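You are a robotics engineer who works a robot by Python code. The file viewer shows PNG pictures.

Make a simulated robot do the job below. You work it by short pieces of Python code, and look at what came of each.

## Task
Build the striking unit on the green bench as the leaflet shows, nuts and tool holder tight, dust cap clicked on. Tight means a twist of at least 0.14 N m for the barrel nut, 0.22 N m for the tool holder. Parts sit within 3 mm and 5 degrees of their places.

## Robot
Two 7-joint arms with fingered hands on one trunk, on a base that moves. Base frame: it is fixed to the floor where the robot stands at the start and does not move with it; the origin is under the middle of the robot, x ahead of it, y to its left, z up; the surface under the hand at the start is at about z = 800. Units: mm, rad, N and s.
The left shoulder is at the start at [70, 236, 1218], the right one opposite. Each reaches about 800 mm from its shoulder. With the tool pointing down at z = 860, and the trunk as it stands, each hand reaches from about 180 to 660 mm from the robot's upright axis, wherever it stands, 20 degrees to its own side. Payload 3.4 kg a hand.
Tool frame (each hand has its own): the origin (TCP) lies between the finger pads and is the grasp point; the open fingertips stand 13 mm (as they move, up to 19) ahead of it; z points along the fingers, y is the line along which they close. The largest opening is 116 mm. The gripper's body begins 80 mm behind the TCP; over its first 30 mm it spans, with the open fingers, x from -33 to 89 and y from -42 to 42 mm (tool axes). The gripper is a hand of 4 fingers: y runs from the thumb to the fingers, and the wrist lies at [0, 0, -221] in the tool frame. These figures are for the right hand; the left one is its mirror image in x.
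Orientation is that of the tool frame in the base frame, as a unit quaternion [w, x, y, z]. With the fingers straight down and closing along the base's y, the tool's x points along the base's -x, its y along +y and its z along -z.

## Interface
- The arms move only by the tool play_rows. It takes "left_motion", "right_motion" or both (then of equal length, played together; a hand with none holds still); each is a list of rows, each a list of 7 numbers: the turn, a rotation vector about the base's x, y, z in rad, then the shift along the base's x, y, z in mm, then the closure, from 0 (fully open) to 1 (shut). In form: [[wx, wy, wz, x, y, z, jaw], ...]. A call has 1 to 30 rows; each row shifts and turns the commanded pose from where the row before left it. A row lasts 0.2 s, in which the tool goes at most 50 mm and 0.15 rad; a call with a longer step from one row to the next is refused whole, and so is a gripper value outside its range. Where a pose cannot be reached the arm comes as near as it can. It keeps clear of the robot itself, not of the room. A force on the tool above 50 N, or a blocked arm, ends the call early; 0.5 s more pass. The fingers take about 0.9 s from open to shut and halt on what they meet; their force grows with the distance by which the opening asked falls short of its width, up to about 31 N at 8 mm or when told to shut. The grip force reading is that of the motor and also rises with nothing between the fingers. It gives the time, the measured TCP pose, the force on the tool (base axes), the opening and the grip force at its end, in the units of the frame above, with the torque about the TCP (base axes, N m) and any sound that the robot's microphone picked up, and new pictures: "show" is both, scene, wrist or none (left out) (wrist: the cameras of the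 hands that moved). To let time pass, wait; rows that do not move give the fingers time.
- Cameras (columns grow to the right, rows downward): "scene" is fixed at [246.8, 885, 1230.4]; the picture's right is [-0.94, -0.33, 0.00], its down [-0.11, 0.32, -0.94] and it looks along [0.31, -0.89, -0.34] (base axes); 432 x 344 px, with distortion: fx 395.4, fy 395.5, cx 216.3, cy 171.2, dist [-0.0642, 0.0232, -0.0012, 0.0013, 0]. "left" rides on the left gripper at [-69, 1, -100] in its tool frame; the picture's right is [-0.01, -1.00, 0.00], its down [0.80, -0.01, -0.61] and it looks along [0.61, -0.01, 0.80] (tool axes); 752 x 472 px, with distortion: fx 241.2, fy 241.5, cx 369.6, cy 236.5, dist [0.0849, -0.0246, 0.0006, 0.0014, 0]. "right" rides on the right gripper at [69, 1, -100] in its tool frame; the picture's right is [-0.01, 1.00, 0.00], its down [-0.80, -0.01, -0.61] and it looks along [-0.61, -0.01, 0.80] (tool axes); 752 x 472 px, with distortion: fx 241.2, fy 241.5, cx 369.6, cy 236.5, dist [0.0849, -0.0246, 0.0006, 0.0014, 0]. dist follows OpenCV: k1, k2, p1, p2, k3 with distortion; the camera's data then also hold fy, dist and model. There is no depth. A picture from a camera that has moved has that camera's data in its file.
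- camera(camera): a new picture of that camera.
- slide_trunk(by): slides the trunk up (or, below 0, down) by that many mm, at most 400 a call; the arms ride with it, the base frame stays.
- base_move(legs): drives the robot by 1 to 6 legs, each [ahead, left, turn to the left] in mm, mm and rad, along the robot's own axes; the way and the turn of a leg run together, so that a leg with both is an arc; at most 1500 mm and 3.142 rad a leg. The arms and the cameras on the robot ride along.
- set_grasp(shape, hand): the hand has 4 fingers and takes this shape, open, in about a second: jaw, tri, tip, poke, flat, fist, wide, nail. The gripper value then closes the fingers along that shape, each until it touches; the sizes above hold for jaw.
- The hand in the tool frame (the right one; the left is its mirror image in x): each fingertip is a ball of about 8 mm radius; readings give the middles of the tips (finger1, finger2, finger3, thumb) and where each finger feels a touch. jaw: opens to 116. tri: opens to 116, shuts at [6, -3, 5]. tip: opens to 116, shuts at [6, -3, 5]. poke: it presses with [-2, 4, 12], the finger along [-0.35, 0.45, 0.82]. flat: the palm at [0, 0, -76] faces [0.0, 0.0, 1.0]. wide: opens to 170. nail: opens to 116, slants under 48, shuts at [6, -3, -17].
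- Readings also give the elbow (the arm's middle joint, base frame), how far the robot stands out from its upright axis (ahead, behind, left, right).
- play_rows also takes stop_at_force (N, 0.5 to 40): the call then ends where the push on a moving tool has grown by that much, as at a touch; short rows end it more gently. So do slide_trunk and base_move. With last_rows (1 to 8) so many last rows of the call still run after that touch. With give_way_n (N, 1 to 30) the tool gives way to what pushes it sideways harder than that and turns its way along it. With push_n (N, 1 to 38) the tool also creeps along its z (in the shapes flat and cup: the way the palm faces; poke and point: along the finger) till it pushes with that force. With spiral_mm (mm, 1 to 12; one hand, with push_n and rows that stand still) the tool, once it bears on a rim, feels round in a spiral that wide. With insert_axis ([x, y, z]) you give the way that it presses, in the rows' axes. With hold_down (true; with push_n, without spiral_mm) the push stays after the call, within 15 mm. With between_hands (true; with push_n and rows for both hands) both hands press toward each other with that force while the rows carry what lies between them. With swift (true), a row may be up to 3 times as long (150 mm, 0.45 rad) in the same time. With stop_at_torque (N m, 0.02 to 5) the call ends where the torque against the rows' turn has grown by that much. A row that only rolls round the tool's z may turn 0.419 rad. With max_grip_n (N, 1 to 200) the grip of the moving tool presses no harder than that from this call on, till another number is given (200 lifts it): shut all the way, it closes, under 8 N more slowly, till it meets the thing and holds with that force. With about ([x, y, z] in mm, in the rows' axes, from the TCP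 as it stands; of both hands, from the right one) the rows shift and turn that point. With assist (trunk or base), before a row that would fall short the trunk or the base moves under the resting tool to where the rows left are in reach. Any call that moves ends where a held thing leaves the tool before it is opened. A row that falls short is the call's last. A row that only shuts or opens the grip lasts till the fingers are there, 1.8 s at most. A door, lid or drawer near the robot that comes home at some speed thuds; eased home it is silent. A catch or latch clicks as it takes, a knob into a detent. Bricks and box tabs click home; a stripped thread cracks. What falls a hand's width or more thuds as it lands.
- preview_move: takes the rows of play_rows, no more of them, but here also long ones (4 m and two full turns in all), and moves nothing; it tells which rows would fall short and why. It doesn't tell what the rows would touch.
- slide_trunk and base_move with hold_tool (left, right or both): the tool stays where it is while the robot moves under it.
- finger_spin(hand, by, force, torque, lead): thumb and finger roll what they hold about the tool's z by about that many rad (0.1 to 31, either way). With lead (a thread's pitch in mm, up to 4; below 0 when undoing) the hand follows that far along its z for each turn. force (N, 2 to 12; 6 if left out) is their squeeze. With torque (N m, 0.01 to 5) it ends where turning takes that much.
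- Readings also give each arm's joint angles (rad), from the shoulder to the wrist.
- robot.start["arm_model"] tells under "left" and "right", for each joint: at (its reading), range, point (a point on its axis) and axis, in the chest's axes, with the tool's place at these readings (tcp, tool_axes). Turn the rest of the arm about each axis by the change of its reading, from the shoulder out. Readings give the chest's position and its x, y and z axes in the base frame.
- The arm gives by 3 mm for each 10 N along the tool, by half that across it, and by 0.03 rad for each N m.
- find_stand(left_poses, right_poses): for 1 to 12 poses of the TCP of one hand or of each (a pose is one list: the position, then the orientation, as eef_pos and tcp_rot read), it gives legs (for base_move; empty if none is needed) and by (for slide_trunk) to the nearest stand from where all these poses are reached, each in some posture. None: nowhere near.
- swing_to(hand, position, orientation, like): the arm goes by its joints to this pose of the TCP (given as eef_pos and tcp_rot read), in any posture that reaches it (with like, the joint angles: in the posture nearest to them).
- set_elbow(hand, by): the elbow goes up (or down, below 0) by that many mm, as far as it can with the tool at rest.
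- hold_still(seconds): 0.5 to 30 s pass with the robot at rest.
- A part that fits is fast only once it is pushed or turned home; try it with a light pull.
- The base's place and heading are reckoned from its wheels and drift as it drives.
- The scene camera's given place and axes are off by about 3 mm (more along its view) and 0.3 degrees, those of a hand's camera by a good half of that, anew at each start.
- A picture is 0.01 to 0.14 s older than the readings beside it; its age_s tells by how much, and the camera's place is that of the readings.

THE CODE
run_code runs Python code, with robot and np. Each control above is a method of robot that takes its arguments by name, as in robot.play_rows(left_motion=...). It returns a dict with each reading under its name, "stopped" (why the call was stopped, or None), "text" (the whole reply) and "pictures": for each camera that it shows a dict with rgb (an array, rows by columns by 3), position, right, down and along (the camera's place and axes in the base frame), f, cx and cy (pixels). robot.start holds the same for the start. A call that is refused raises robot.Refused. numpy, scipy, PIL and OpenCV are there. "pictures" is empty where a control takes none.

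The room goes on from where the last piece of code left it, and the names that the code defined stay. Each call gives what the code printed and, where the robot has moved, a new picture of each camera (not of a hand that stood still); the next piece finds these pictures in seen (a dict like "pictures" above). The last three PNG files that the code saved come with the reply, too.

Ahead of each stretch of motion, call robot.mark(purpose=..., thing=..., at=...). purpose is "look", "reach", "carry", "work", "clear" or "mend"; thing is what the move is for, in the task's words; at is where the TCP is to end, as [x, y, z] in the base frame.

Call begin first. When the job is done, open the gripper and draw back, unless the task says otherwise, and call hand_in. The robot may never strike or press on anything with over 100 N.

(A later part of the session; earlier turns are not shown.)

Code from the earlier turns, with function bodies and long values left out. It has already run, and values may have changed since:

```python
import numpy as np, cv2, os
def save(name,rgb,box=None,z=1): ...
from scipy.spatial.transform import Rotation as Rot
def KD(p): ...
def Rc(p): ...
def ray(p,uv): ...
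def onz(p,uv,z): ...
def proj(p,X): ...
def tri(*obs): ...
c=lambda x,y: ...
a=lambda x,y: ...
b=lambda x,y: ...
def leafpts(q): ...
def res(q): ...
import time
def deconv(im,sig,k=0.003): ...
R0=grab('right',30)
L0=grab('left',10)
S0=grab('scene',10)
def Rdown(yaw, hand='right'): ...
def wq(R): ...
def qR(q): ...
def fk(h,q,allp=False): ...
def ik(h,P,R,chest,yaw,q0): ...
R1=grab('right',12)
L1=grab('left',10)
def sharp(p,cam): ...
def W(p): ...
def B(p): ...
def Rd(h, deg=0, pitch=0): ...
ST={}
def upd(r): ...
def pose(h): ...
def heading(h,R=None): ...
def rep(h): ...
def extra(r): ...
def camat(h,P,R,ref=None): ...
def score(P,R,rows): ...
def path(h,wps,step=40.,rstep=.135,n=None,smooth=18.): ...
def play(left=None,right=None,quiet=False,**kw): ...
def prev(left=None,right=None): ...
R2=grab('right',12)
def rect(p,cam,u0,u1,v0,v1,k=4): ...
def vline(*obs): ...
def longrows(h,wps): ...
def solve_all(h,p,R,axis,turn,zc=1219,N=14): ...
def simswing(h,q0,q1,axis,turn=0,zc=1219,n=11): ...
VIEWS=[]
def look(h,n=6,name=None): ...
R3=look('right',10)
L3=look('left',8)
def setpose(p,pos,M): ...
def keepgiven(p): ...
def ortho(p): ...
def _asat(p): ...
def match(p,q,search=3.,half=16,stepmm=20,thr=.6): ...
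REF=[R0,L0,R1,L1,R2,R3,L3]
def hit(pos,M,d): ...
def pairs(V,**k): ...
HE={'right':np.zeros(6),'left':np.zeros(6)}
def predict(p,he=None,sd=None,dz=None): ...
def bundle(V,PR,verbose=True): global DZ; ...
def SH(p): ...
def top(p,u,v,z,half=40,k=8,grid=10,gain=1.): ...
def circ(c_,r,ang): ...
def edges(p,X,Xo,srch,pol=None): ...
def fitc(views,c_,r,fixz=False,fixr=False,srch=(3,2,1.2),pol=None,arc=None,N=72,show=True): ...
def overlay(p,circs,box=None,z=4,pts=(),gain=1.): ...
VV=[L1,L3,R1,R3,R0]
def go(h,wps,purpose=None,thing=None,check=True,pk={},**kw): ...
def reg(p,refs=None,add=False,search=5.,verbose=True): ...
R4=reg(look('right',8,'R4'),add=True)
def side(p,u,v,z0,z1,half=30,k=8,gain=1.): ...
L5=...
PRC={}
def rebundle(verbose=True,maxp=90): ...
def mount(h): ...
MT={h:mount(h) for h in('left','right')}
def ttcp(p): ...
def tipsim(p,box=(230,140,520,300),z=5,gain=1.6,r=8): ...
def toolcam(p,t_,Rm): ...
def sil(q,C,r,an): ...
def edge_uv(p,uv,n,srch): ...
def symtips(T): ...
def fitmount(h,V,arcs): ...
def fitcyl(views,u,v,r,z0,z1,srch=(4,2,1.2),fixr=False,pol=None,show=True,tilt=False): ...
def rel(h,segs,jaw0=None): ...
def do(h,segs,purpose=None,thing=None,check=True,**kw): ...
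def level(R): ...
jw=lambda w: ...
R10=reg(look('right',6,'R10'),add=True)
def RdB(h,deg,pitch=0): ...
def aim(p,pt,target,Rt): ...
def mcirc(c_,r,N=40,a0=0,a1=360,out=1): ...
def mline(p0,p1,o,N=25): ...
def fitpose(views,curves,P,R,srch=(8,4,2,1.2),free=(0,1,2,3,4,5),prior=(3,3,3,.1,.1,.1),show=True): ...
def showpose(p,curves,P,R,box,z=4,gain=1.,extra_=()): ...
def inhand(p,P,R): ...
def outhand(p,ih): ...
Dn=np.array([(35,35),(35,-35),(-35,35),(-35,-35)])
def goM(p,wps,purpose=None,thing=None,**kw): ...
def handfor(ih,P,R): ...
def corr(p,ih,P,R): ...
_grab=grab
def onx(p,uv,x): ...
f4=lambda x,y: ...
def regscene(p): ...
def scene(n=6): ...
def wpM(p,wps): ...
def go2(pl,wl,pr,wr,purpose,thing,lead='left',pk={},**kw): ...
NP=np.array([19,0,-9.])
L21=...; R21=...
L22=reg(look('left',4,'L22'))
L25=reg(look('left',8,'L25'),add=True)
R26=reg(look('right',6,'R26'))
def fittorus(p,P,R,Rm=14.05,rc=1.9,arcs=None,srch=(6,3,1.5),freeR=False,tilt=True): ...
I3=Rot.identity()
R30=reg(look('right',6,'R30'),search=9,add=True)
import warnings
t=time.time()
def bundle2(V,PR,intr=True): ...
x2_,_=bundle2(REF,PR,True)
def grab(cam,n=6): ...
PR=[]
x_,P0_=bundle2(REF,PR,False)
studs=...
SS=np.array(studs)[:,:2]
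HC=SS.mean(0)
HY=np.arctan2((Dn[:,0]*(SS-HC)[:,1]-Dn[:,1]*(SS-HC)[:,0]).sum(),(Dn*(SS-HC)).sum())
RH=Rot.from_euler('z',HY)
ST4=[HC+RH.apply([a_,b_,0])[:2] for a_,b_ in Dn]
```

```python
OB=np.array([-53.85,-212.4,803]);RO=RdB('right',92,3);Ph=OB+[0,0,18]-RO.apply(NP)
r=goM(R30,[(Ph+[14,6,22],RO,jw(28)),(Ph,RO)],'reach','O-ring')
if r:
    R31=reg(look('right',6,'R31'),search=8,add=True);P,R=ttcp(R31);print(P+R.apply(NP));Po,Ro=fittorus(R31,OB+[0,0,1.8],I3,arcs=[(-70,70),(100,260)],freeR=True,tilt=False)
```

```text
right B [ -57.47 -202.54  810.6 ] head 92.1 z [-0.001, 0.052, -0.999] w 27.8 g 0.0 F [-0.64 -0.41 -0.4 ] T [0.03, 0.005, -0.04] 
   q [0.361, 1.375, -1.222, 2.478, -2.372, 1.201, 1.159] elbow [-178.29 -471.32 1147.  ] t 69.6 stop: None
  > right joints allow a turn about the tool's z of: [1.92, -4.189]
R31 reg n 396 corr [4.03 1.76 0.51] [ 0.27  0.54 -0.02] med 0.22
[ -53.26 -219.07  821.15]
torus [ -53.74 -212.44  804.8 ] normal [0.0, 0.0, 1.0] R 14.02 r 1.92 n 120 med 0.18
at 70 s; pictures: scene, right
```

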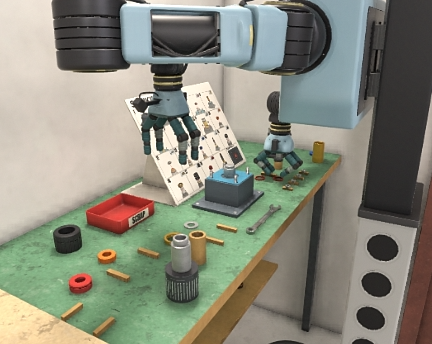

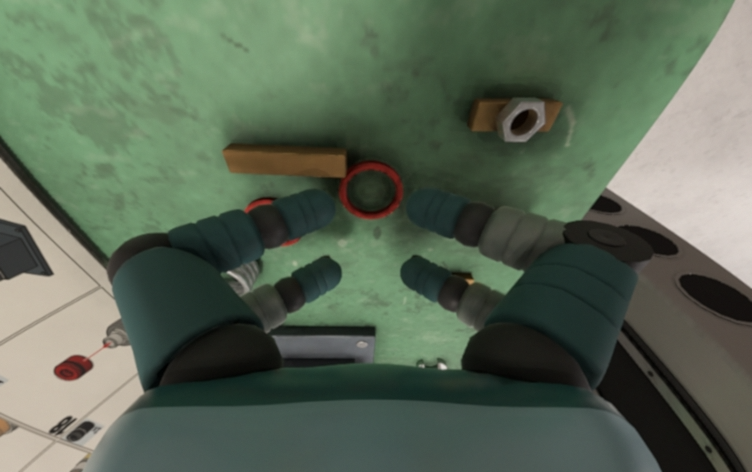

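```python
OB=np.r_[Po[:2],803];d,w=aim(R31,NP,OB+[0,0,4],RO);print(d,w)
r=do('right',[(d*[1,1,.3],w,None,2),(d*[0,0,.7],None,None,2)],'reach','O-ring')
R32=reg(look('right',5,'R32'),search=8);P,R=ttcp(R32);print(P+R.apply(NP),R.apply([0,1,0]).round(4).tolist());Po,Ro=fittorus(R32,OB+[0,0,1.8],I3,arcs=[(-60,60),(110,250)],freeR=True,tilt=False)
```

```text
[ -0.46   6.6  -14.2 ] [-0. -0. -0.]
right B [ -57.31 -195.33  798.4 ] head 92.0 z [-0.001, 0.055, -0.998] w 27.8 g 0.1 F [-0.08  0.49  0.2 ] T [-0.041, 0.003, 0.01] 
   q [0.344, 1.319, -1.239, 2.44, -2.417, 1.21, 1.173] elbow [-174.26 -466.12 1132.9 ] t 70.9 stop: None
  > right joints allow a turn about the tool's z of: [1.92, -4.189]
R32 reg n 304 corr [3.28 0.01 0.43] [-0.04  2.13 -0.67] med 0.24
[ -54.16 -211.8   807.92] [-0.9994, -0.0348, 0.0021]
torus [ -53.72 -212.51  804.8 ] normal [0.0, 0.0, 1.0] R 14.02 r 1.97 n 119 med 0.30
at 71 s; pictures: scene, right
```

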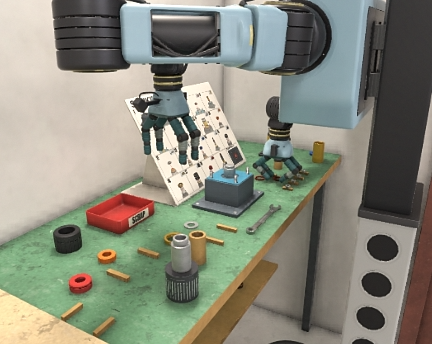

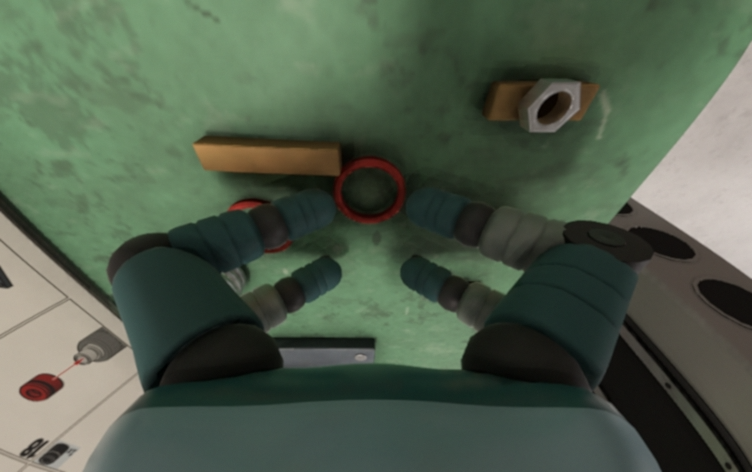

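```python
r=do('right',[([.4,-.9,-3],None,None,1),([0,0,0],None,None,6)],'reach','O-ring',push_n=10);print(ST['right_fingertips'])
r=do('right',[([0,0,0],None,1,1),([0,0,0],None,1,4)],push_n=10,max_grip_n=18);print(ST['right_fingertips'])
R33=reg(look('right',5,'R33'),search=8);P,R=ttcp(R33);print(P+R.apply(NP));Po,Ro=fittorus(R33,OB+[0,0,1.8],I3,Rm=14.02);print(inhand(R33,Po,Ro)[0]);save('a.png',tipsim(R33,(290,130,450,290),7))
```

```text
right B [ -58.24 -195.88  791.7 ] head 92.0 z [0.001, 0.048, -0.999] w 28.2 g 0.1 F [ 0.58 -1.73 11.7 ] T [-0.271, -0.013, -0.02] 
   q [0.337, 1.306, -1.243, 2.421, -2.433, 1.21, 1.173] elbow [-172.04 -461.71 1128.6 ] t 72.7 stop: None
  > right_touch: [[22.3, 20.1, -8.7], -, -, [23.4, -20.2, -9.2]]
  > right joints allow a turn about the tool's z of: [1.92, -4.189]
[[19.0, 21.3, -18.2], [-19.0, 21.7, -17.0], [-19.6, -22.6, -17.2], [19.4, -21.9, -17.2]]
right B [ -56.72 -194.62  791.3 ] head 92.0 z [0.001, 0.051, -0.999] w 16.8 g 5.7 F [0.35 0.36 6.8 ] T [-0.141, -0.003, -0.04] 
   q [0.335, 1.304, -1.244, 2.417, -2.433, 1.204, 1.169] elbow [-172.04 -461.71 1128.6 ] t 74.4 stop: None
  > right_touch: [[20.8, 15.2, -13.8], -, -, [19.2, -14.5, -13.6]]
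  > right joints allow a turn about the tool's z of: [1.92, -4.189]
[[19.1, 18.5, -18.4], [-19.3, 5.7, -19.7], [-19.5, -6.2, -19.0], [19.3, -19.2, -18.7]]
R33 reg n 258 corr [ 2.76  0.97 -0.6 ] [-2.24  1.88 -2.44] med 0.24
[ -53.92 -212.04  801.15]
torus [ -53.94 -212.23  804.32] normal [0.003, -0.014, 1.0] R 14.02 r 2.07 n 120 med 0.28
[ 19.04   0.03 -12.18]
box (290, 130, 450, 290) z 7
at 74 s; pictures: scene, right, a.png
```

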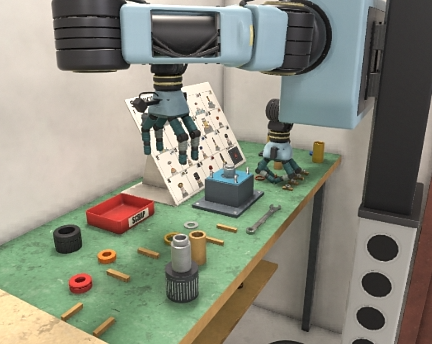

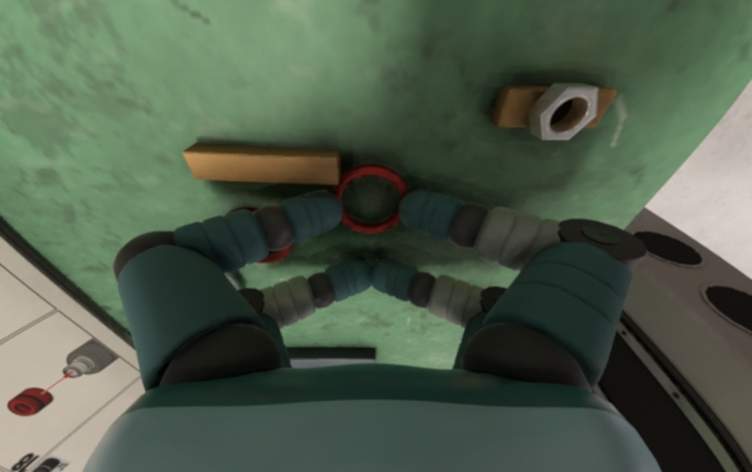

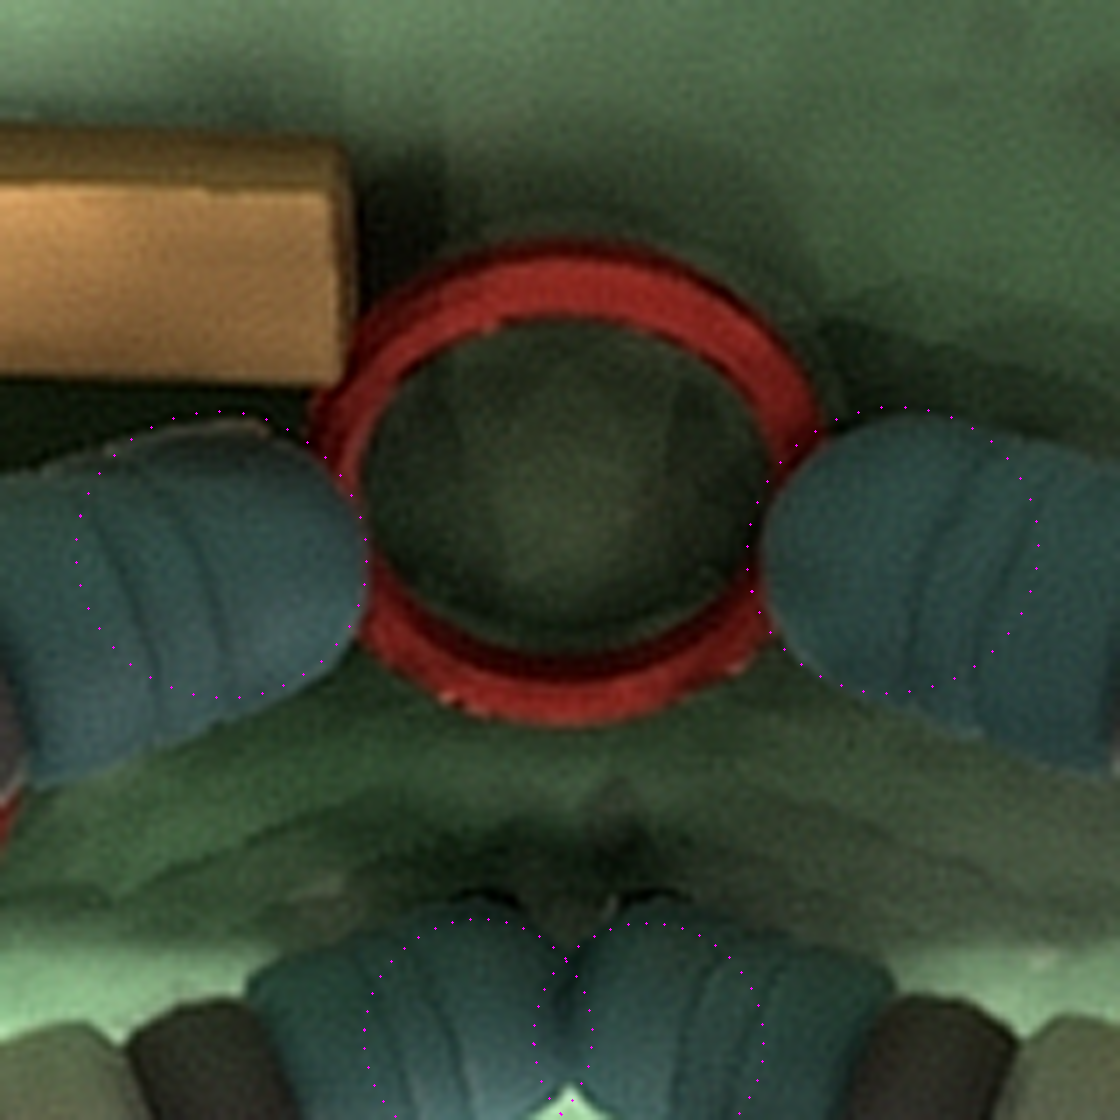

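```python
r=do('right',[([0,0,0],None,1,4)],'reach','O-ring',push_n=14,max_grip_n=200);print(ST['right_fingertips'])
R34=reg(look('right',3,'R34'),search=8,verbose=False);P,R=ttcp(R34);Po,Ro=fittorus(R34,OB+[0,0,1.8],I3,Rm=14.02);print(inhand(R34,Po,Ro)[0])
```

```text
right B [ -56.52 -194.59  790.9 ] head 92.0 z [-0.0, 0.047, -0.999] w 16.2 g 5.6 F [ 0.33 -0.15 12.3 ] T [-0.247, -0.04, -0.04] 
   q [0.335, 1.302, -1.244, 2.416, -2.436, 1.206, 1.171] elbow [-172.56 -463.51 1130.8 ] t 75.4 stop: None
  > right_touch: [[20.4, 14.8, -14.0], -, -, [20.3, -14.7, -13.3]]
  > right joints allow a turn about the tool's z of: [1.92, -4.189]
[[19.1, 18.5, -18.4], [-19.3, 5.7, -19.7], [-19.5, -6.2, -19.0], [19.3, -19.2, -18.7]]
torus [ -53.97 -212.3   804.39] normal [-0.004, -0.013, 1.0] R 14.02 r 2.06 n 120 med 0.31
[ 19.12   0.15 -12.69]
at 75 s; pictures: scene
```

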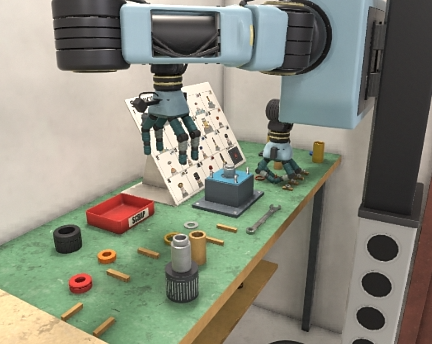

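```python
r=do('right',[([0,0,6],None,1,1),([0,0,6],None,1,1),([0,0,6],None,1,1)],'carry','O-ring',max_grip_n=8);print(ST['right_fingertips'])
R35=reg(look('right',4,'R35'),search=8,verbose=False);P,R=ttcp(R35);Po,Ro=fittorus(R35,P+R.apply([19.3,0,-11]),I3,Rm=14.02);print(inhand(R35,Po,Ro)[0]);save('a.png',tipsim(R35,(290,130,450,290),7))
```

```text
right B [ -57.67 -194.98  804.5 ] head 92.0 z [-0.0, 0.047, -0.999] w 13.7 g 8.7 F [ 0.28  0.15 -0.1 ] T [0.01, 0.002, 0.02] 
   q [0.347, 1.325, -1.227, 2.454, -2.409, 1.229, 1.176] elbow [-175.01 -464.01 1135.7 ] t 76.7 stop: None
  > right_touch: [[19.3, 15.3, -9.9], -, -, [18.0, -16.0, -10.1]]
  > right joints allow a turn about the tool's z of: [1.92, -4.189]
[[18.7, 17.7, -18.1], [-19.3, 5.7, -19.7], [-18.8, -6.2, -18.6], [19.4, -18.2, -17.8]]
torus [ -53.24 -211.82  812.39] normal [0.012, -0.118, 0.993] R 14.02 r 1.93 n 122 med 0.26
[18.44  0.   -8.28]
box (290, 130, 450, 290) z 7
at 77 s; pictures: scene, right, a.png
```

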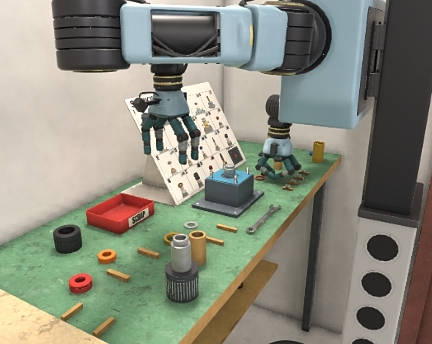

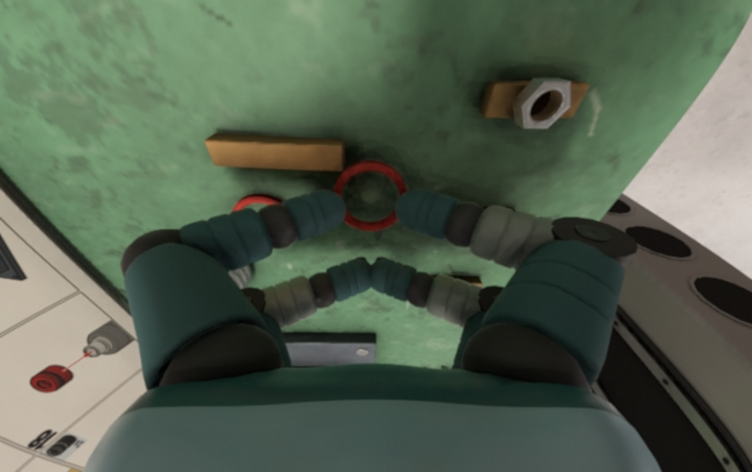

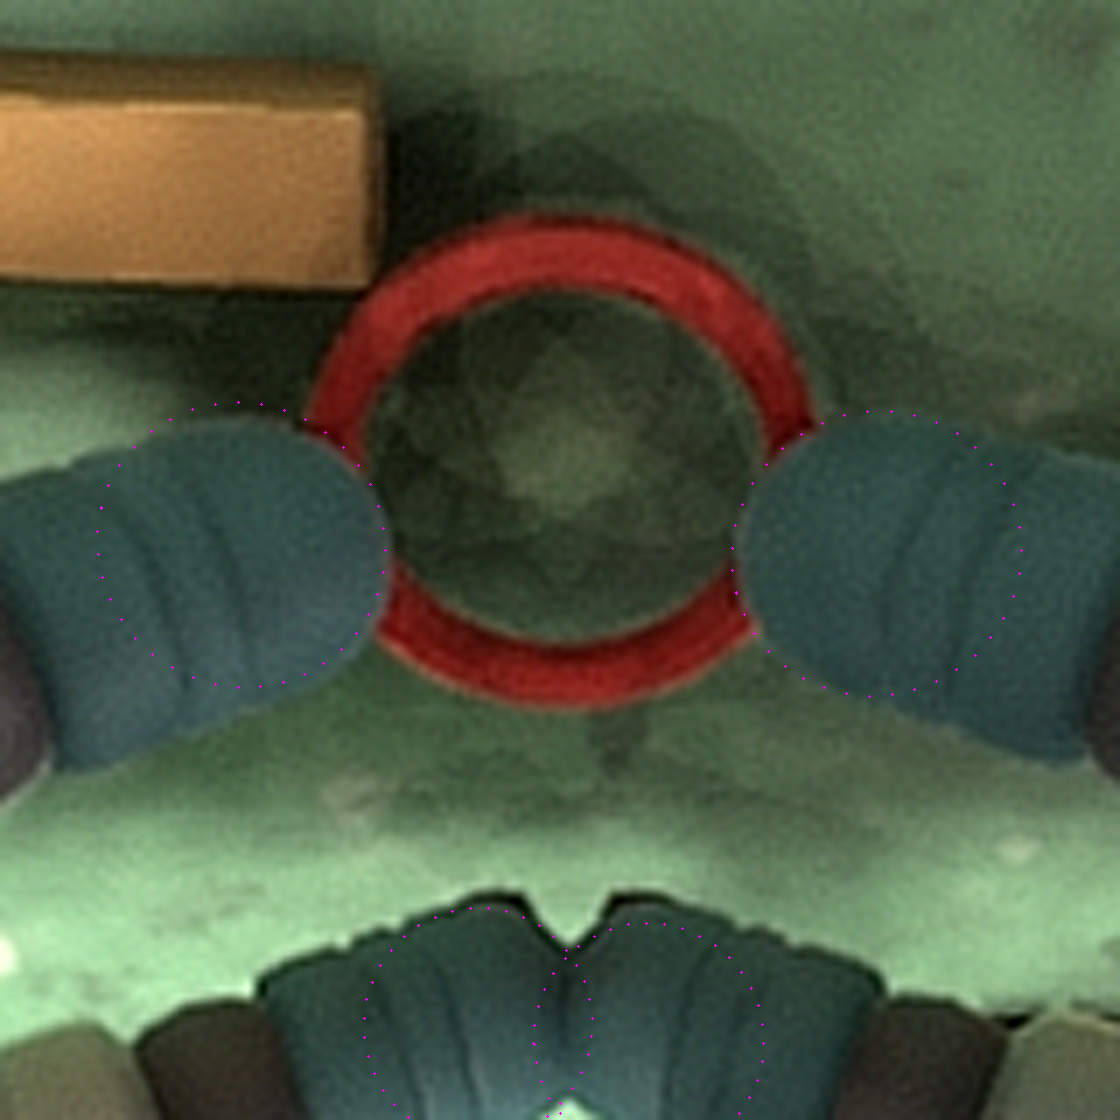

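```python
def ringstate(n=3):
    p=reg(look('right',n),search=8,verbose=False);P,R=ttcp(p);Po,Ro=fittorus(p,P+R.apply([19,0,-9]),I3,Rm=14.02);ih=inhand(p,Po,Ro);print('in hand',ih[0]);return p,ih
for k in range(2):
    r=upd(robot.hold_still(seconds=2));extra(r);print(ST['right_width'],ST['right_grasp_force']);p,IH=ringstate()
```

```text
> right_touch: [[19.4, 14.2, -10.4], -, -, [17.1, -15.9, -9.8]]
13.5 8.6
torus [ -53.46 -211.7   812.53] normal [0.008, -0.113, 0.994] R 14.02 r 1.93 n 122 med 0.29
in hand [18.58  0.06 -8.48]
  > right_touch: [[18.7, 15.1, -9.3], -, -, [17.0, -16.2, -10.2]]
13.5 8.2
torus [ -53.5  -211.41  812.01] normal [0.009, -0.13, 0.991] R 14.02 r 1.95 n 122 med 0.22
in hand [18.32  0.09 -7.96]
at 81 s; pictures: scene
```

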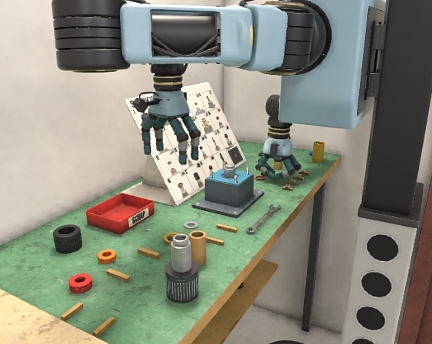

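```python
SM=[(mline([-22,5,0],[22,5,0],[0,1,0]),None),(mline([-22,-5,0],[22,-5,0],[0,-1,0]),None),(mline([-25,-4,0],[-25,4,0],[-1,0,0],8),None),(mline([25,-4,0],[25,4,0],[1,0,0],8),None)]
SM=[(m,[-1,-.5,-.2]) for m,_ in SM]
Ps,Rs=fitpose([R31,R35,R4,R3,R26],SM,[-17.2,-229,811],I3,srch=(3,2,1.2),free=(0,1,2,5))
save('a.png',showpose(R35,SM,Ps,Rs,(190,110,420,250),6,1.3));save('b.png',showpose(R26,SM,Ps,Rs,(560,50,752,200),6,1.3))
```

```text
pose [ -17.31 -228.43  811.11] rot deg [ 0.    0.   -0.19] n 310 med 0.18
box (190, 110, 420, 250) z 6
box (560, 50, 752, 200) z 6
at 81 s; pictures: a.png, b.png
```

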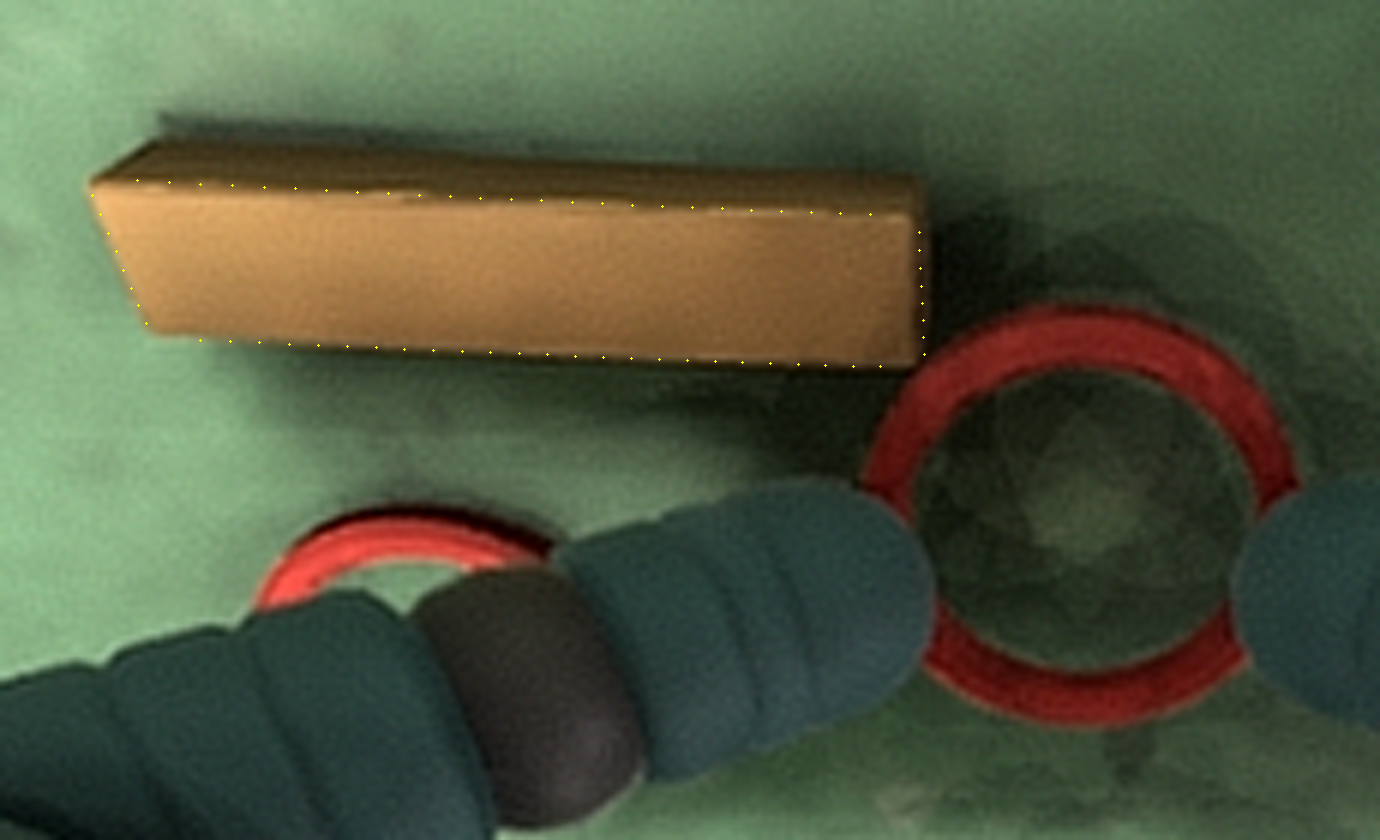

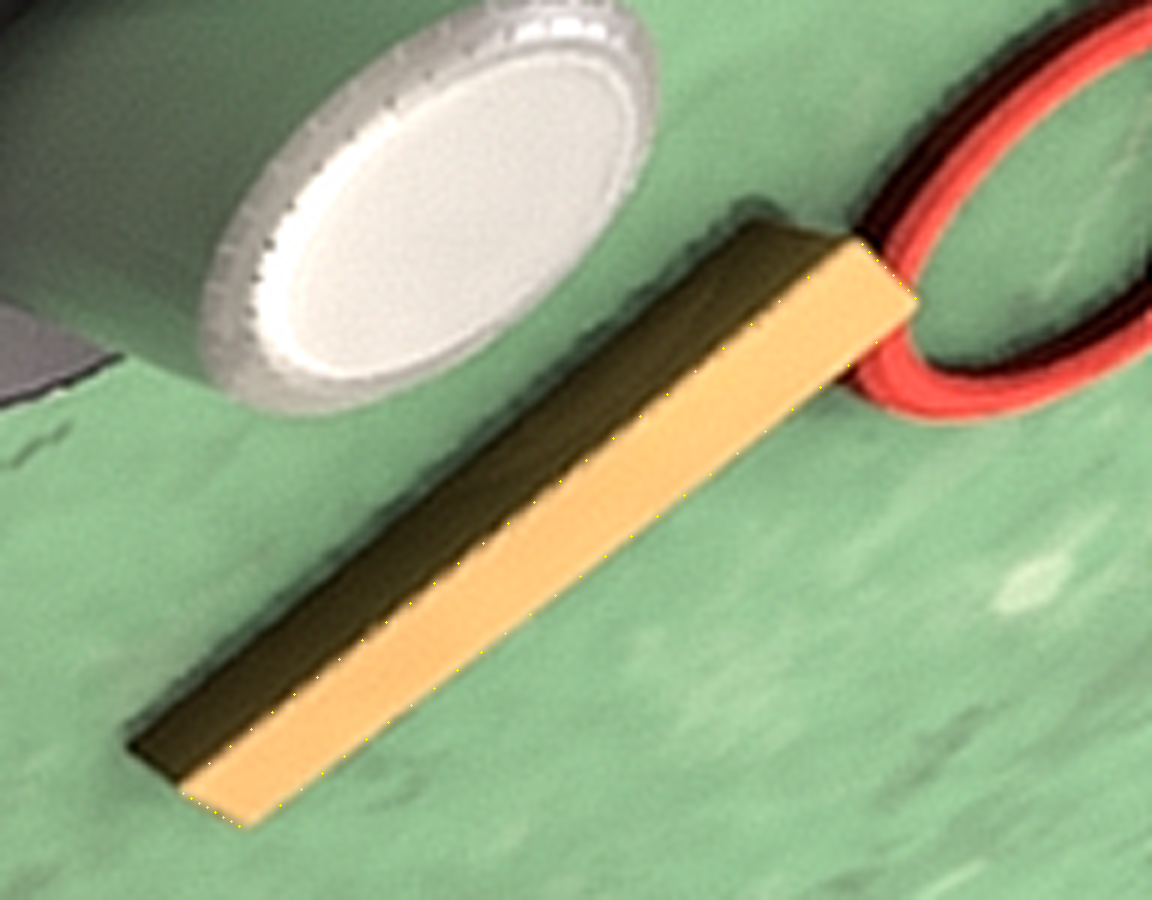

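```python
RS_=RdB('right',35,6);SP=np.array([-13,-228.4,811.1]);Pt=SP+[0,0,8]-RS_.apply(IH[0]);P,R=ttcp(p)
r=goM(p,[(P+[2,0,9],None),(Pt,RS_)],'carry','O-ring',pk=dict(smooth=5,step=16))
p,IH=ringstate()
```

```text
right B [  -0.42 -221.5   812.5 ] head 35.0 z [0.092, 0.059, -0.994] w 13.5 g 8.2 F [-1.02 -0.57  0.3 ] T [-0.011, 0.008, -0.02] 
   q [0.314, 1.368, -1.061, 2.379, -2.332, 1.15, 2.051] elbow [-177.54 -469.68 1147.9 ] t 83.2 stop: None
  > right_touch: [[19.8, 15.1, -9.6], -, -, [17.0, -15.6, -10.3]]
  > right joints allow a turn about the tool's z of: [0.873, -5.061]
torus [ -13.09 -229.15  820.81] normal [-0.136, -0.081, 0.987] R 14.02 r 1.96 n 119 med 0.27
in hand [18.64  0.12 -8.42]
at 83 s; pictures: scene, right
```

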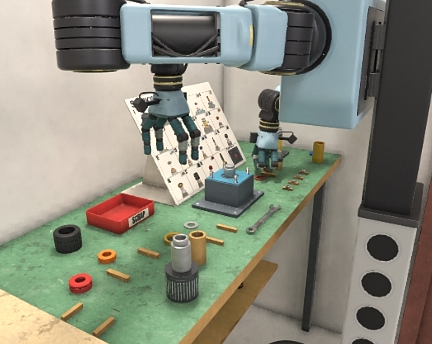

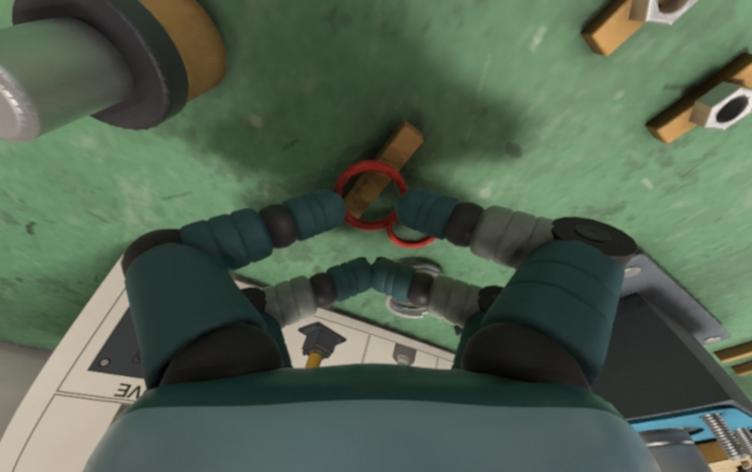

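```python
r=do('right',[([0,.8,-7.3],None,None,3)],'carry','O-ring',quiet=True)
r=do('right',[([0,0,0],None,jw(36),1)],quiet=True)
R36=reg(look('right',4,'R36'),search=8);P,R=ttcp(R36);Po,Ro=fittorus(R36,SP+[0,0,1.8],I3,Rm=14.02,tilt=False,freeR=True);print(ST['right_fingertips'],P+R.apply([19,0,-17.5]))
```

```text
> right_touch: [[19.7, 14.7, -10.2], -, -, [16.6, -15.8, -9.5]]
  > right joints allow a turn about the tool's z of: [1.745, -5.061]
  > right joints allow a turn about the tool's z of: [1.745, -5.061]
R36 reg n 191 corr [ 1.89 -0.42 -0.18] [ 1.79 -0.76 -0.57] med 0.29
torus [ -13.11 -228.15  812.9 ] normal [0.0, 0.0, 1.0] R 14.13 r 2.07 n 122 med 0.24
[[18.9, 25.5, -16.8], [-19.0, 24.5, -17.3], [-19.1, -24.8, -16.5], [18.6, -24.9, -17.1]] [ -14.13 -229.43  822.9 ]
at 85 s; pictures: scene, right
```

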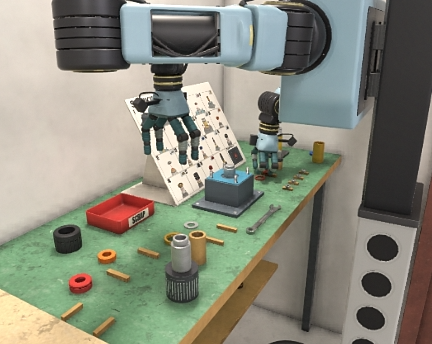

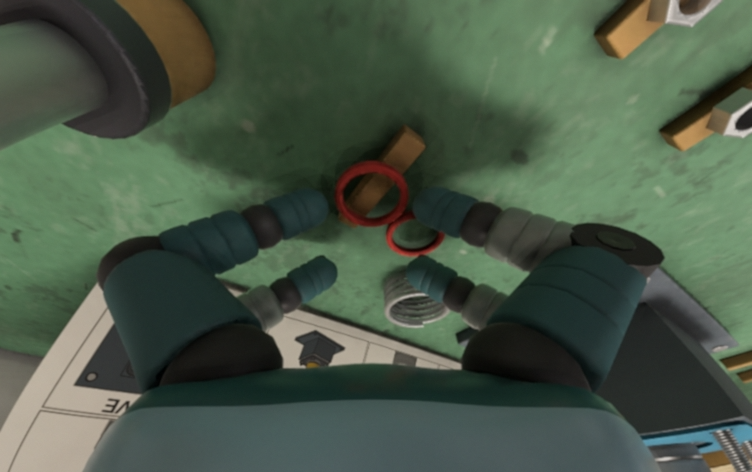

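```python
BP=np.array([19,0,-17.7]);d,w=aim(R36,BP,np.r_[Po[:2],812.6],RS_);print(d)
r=do('right',[(d,None,None,3)],'reach','O-ring')
r=do('right',[([0,0,0],None,1,1)],max_grip_n=6);print(ST['right_fingertips'])
r=do('right',[([0,0,14],None,1,2)],'carry','O-ring')
def ringstate(n=3,z=-18,arcs=None):
    p=reg(look('right',n),search=8,verbose=False);P,R=ttcp(p);Po,Ro=fittorus(p,P+R.apply([19,0,z]),I3,Rm=14.02,arcs=arcs or[(-60,60),(120,240)],srch=(9,5,2,1.2));ih=inhand(p,Po,Ro);print('in hand',ih[0]);return p,ih
p,IH=ringstate()
```

```text
[  0.92   1.3  -10.62]
right B [  -0.11 -219.62  794.8 ] head 35.0 z [0.093, 0.057, -0.994] w 35.0 g 0.1 F [0.2  0.64 1.9 ] T [-0.031, 0.066, -0.04] 
   q [0.297, 1.325, -1.08, 2.327, -2.372, 1.133, 2.044] elbow [-177.03 -465.95 1136.8 ] t 87.0 stop: None
  > right_touch: [[22.6, 23.8, -7.9], -, -, [23.4, -23.7, -7.9]]
  > right joints allow a turn about the tool's z of: [1.745, -5.061]
right B [   1.61 -220.26  793.7 ] head 35.1 z [0.091, 0.057, -0.994] w 23.7 g 0.1 F [ 0.26 -0.36  3.1 ] T [-0.026, 0.036, 0.02] 
   q [0.295, 1.325, -1.08, 2.327, -2.374, 1.134, 2.042] elbow [-176.91 -462.29 1136.2 ] t 87.9 stop: None
  > right_touch: [[21.0, 19.0, -12.3], [-22.9, 13.0, -7.4], -, [20.9, -17.6, -11.5]]
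  > right joints allow a turn about the tool's z of: [1.745, -5.061]
[[18.8, 23.2, -17.8], [-19.2, 16.5, -16.9], [-19.4, -15.6, -16.6], [19.4, -22.5, -17.4]]
right B [   0.27 -218.24  807.2 ] head 35.1 z [0.093, 0.057, -0.994] w 17.4 g 6.1 F [-0.02  0.1  -0.1 ] T [0.005, 0.031, -0.01] 
   q [0.307, 1.347, -1.063, 2.361, -2.347, 1.152, 2.049] elbow [-175.71 -466.55 1143.2 ] t 89.0 stop: None
  > right_touch: [[19.9, 15.5, -18.9], -, -, [17.3, -15.3, -22.0]]
  > right joints allow a turn about the tool's z of: [1.745, -5.061]
torus [ -13.9  -227.97  828.19] normal [-0.05, 0.044, 0.998] R 14.02 r 2.12 n 116 med 0.18
in hand [ 19.     0.91 -21.73]
at 89 s; pictures: scene, right
```

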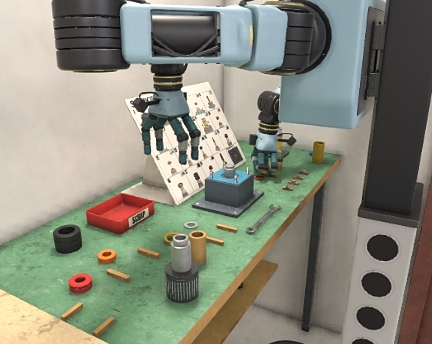

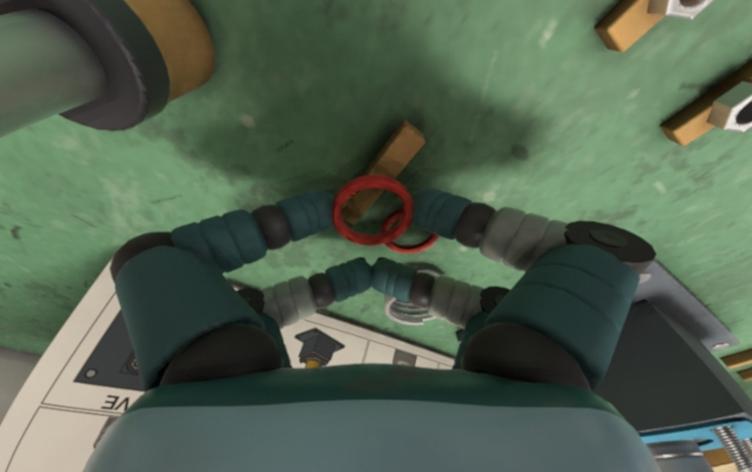

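```python
P,R=ttcp(p);Rt=RdB('right',55,4);Pt=np.r_[HC,921]-Rt.apply(IH[0]);print(Pt)
r=goM(p,[(P+[18,8,40],None),([40,-150,900],RdB('right',45,4)),(Pt+[3,-30,8],Rt),(Pt,Rt)],'carry','O-ring',pk=dict(step=30))
p,IH=ringstate(5,z=-21.7)
save('a.png',overlay(p,[[*HC,903.7,11],[*HC,897.5,15]]+[[*q,893.4,3] for q in ST4],(280,90,470,270),6,gain=1.3))
```

```text
[ 16.26  16.81 900.65]
right B [   0.18 -218.26  807.6 ] head 35.1 z [0.093, 0.057, -0.994] w 4.0 g 0.0 F [ 0.46 -0.33  0.1 ] T [0.011, -0.008, 0.02] 
   q [0.304, 1.347, -1.061, 2.363, -2.346, 1.152, 2.047] elbow [-175.71 -466.55 1143.2 ] t 89.7 stop: stopped in row 2 (right hand): the held thing left the tool; the commanded pose is now the measured one
  > right joints allow a turn about the tool's z of: [1.745, -5.061]
  > stopped in row 2 (right hand): the held thing left the tool; the commanded pose is now the measured one
torus [ -13.25 -231.14  825.74] normal [-0.32, 0.199, 0.926] R 14.02 r 2.12 n 44 med 0.49
in hand [ 20.55  -2.1  -19.03]
box (280, 90, 470, 270) z 6
at 90 s; pictures: scene, right, a.png
```

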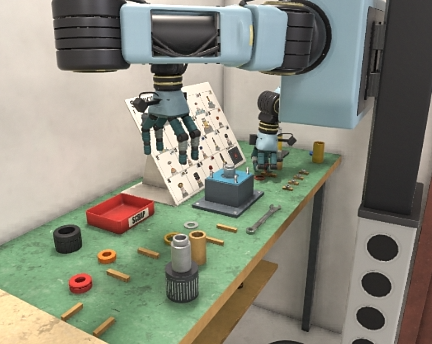

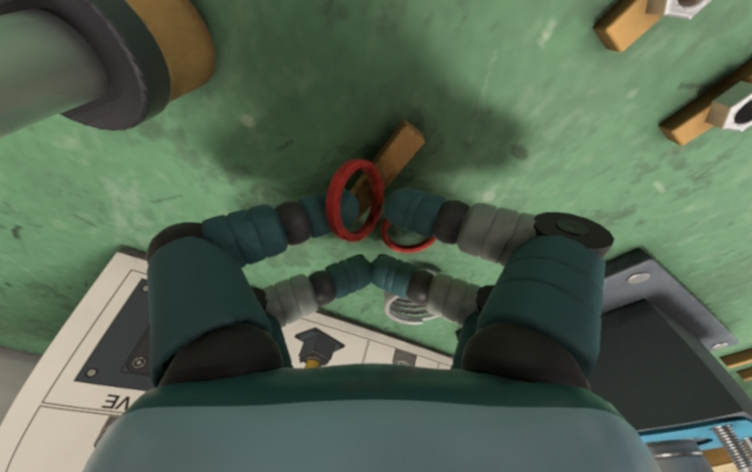

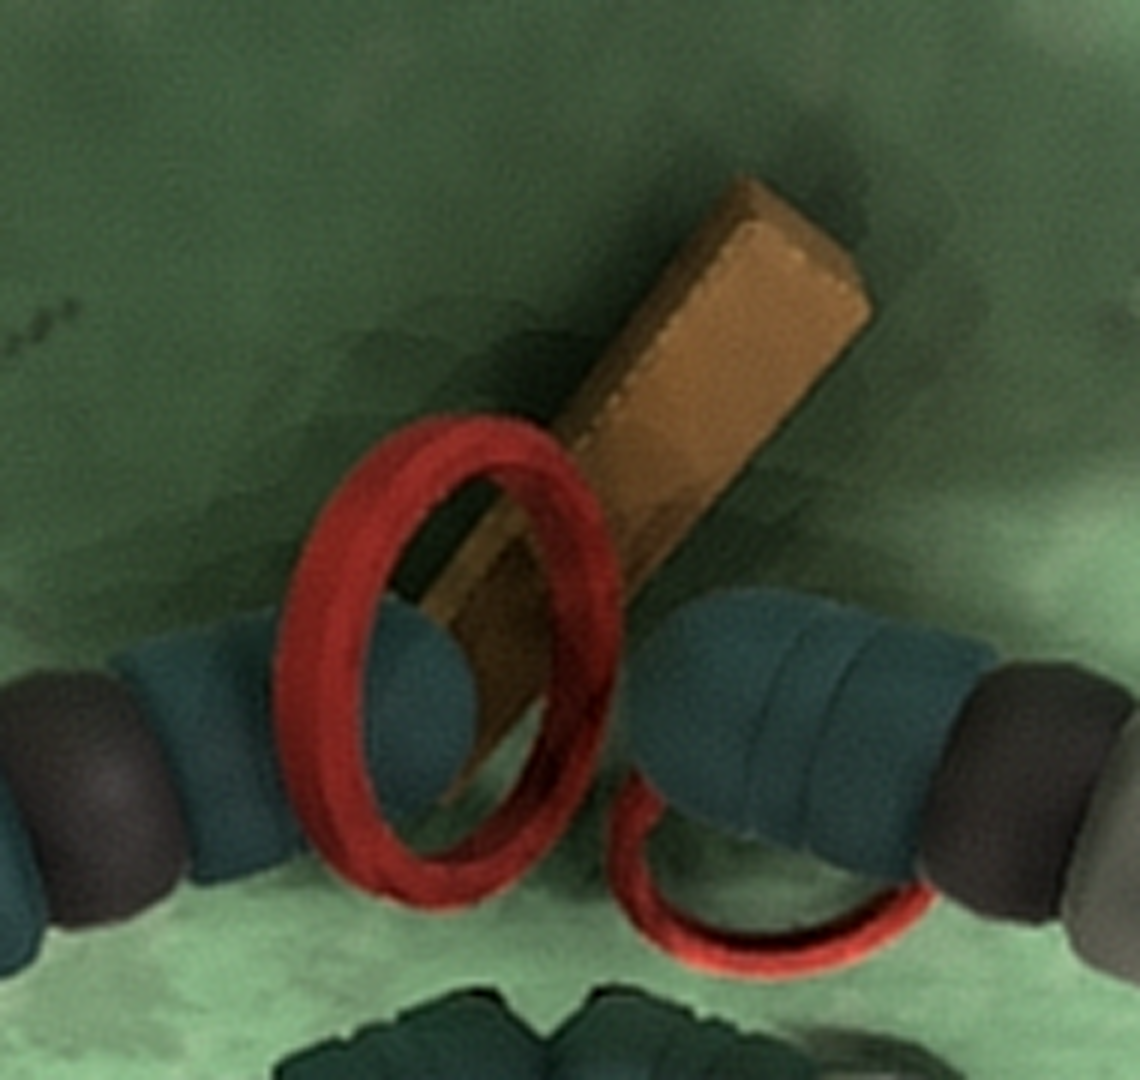

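```python
print(ST['right_fingertips'])
r=do('right',[([0,0,0],None,1,1)],'mend','O-ring',max_grip_n=1.5);print(ST['right_fingertips'])
p=reg(look('right',4),search=8);save('a.png',np.clip(SH(p)*1.4,0,255),(280,110,470,290),6)
```

```text
[[19.4, 12.8, -17.0], [-19.1, 6.0, -15.7], [-18.4, -7.0, -15.9], [19.1, -12.1, -17.0]]
right B [   0.31 -218.44  807.1 ] head 35.1 z [0.093, 0.057, -0.994] w 0.0 g 1.7 F [-0.03 -0.41  0.  ] T [-0.031, 0.005, 0.01] 
   q [0.304, 1.347, -1.061, 2.361, -2.347, 1.15, 2.047] elbow [-175.71 -466.55 1143.2 ] t 90.7 stop: None
  > right joints allow a turn about the tool's z of: [1.745, -5.061]
[[18.6, 7.2, -17.9], [-19.1, 6.0, -15.7], [-19.4, -5.1, -16.5], [19.2, -5.6, -17.9]]
right43 reg n 259 corr [ 1.64  0.62 -0.29] [ 0.77 -0.74 -2.34] med 0.31
at 91 s; pictures: scene, a.png
```

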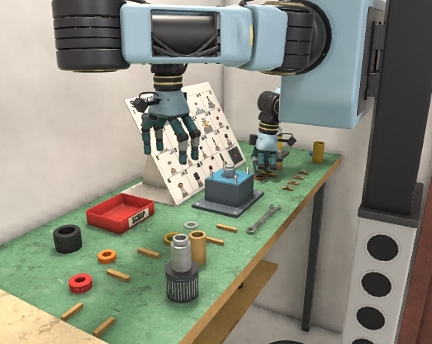

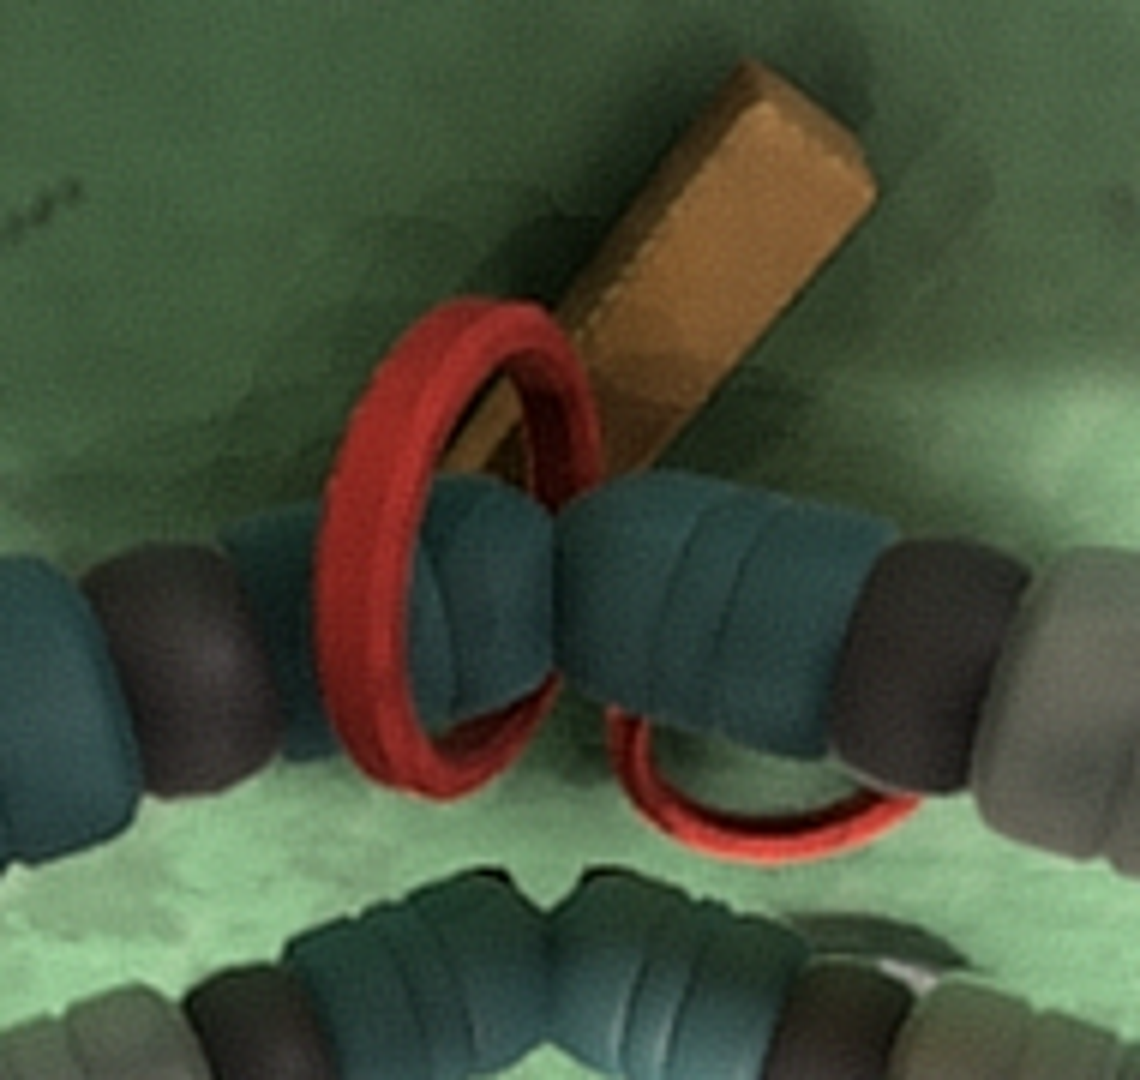

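```python
nuts=[]
for v_ in (-146,-194,-242,-290):
    nuts.append(fitc([R1,R0,L1,L3,L22],[-108,v_,815],3.8,srch=(4,2,1),pol=[1,1,1],N=24))
Rt=RdB('right',60,3);P,R=ttcp(p);Pt=np.array([-56,-150,809])-Rt.apply(NP)
r=goM(p,[(P+[-4,8,5],None),(Pt+[0,0,10],Rt),(Pt,Rt)],'mend','O-ring',pk=dict(smooth=6,step=22))
p=reg(look('right',4),search=8);P,R=ttcp(p);print(P+R.apply(NP))
```

```text
c [-106.54 -148.34  816.22] dia 7.47 n 120 med 0.18
c [-106.66 -198.27  816.05] dia 7.35 n 120 med 0.13
c [-106.23 -237.82  815.63] dia 7.43 n 91 med 0.19
c [-108.33 -289.17  815.65] dia 4.23 n 84 med 0.21
right B [ -48.27 -135.22  801.  ] head 60.1 z [0.028, 0.041, -0.999] w 0.0 g 1.7 F [-0.52  0.73  0.  ] T [0.02, 0.003, 0.04] 
   q [0.325, 1.04, -1.213, 2.414, -2.532, 1.445, 1.82] elbow [-153.76 -429.38 1070.6 ] t 92.8 stop: None
  > right joints allow a turn about the tool's z of: [1.745, -5.411]
right44 reg n 166 corr [2.89 0.41 0.92] [ 0.65  0.31 -1.46] med 0.25
[ -55.58 -149.42  810.44]
at 93 s; pictures: scene, right
```

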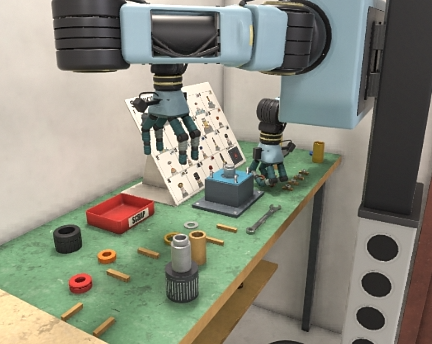

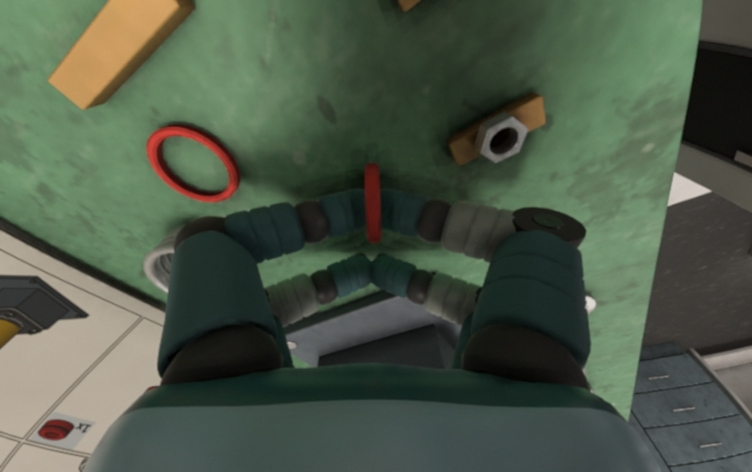

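```python
r=do('right',[([0,0,0],None,jw(38),4)],'mend','O-ring')
p=reg(look('right',4),search=8);P,R=ttcp(p);print(P+R.apply(NP))
```

```text
right B [ -48.72 -134.99  801.  ] head 60.0 z [0.028, 0.041, -0.999] w 39.0 g 0.0 F [ 0.28 -0.46 -0.6 ] T [-0.002, 0.01, 0.02] 
   q [0.323, 1.04, -1.213, 2.414, -2.534, 1.445, 1.822] elbow [-152.22 -428.83 1071.5 ] t 95.4 stop: None
  > right joints allow a turn about the tool's z of: [1.745, -5.411]
right45 reg n 103 corr [2.71 0.45 0.9 ] [ 0.57 -0.   -1.54] med 0.23
[ -56.14 -149.14  810.33]
at 95 s; pictures: scene, right
```

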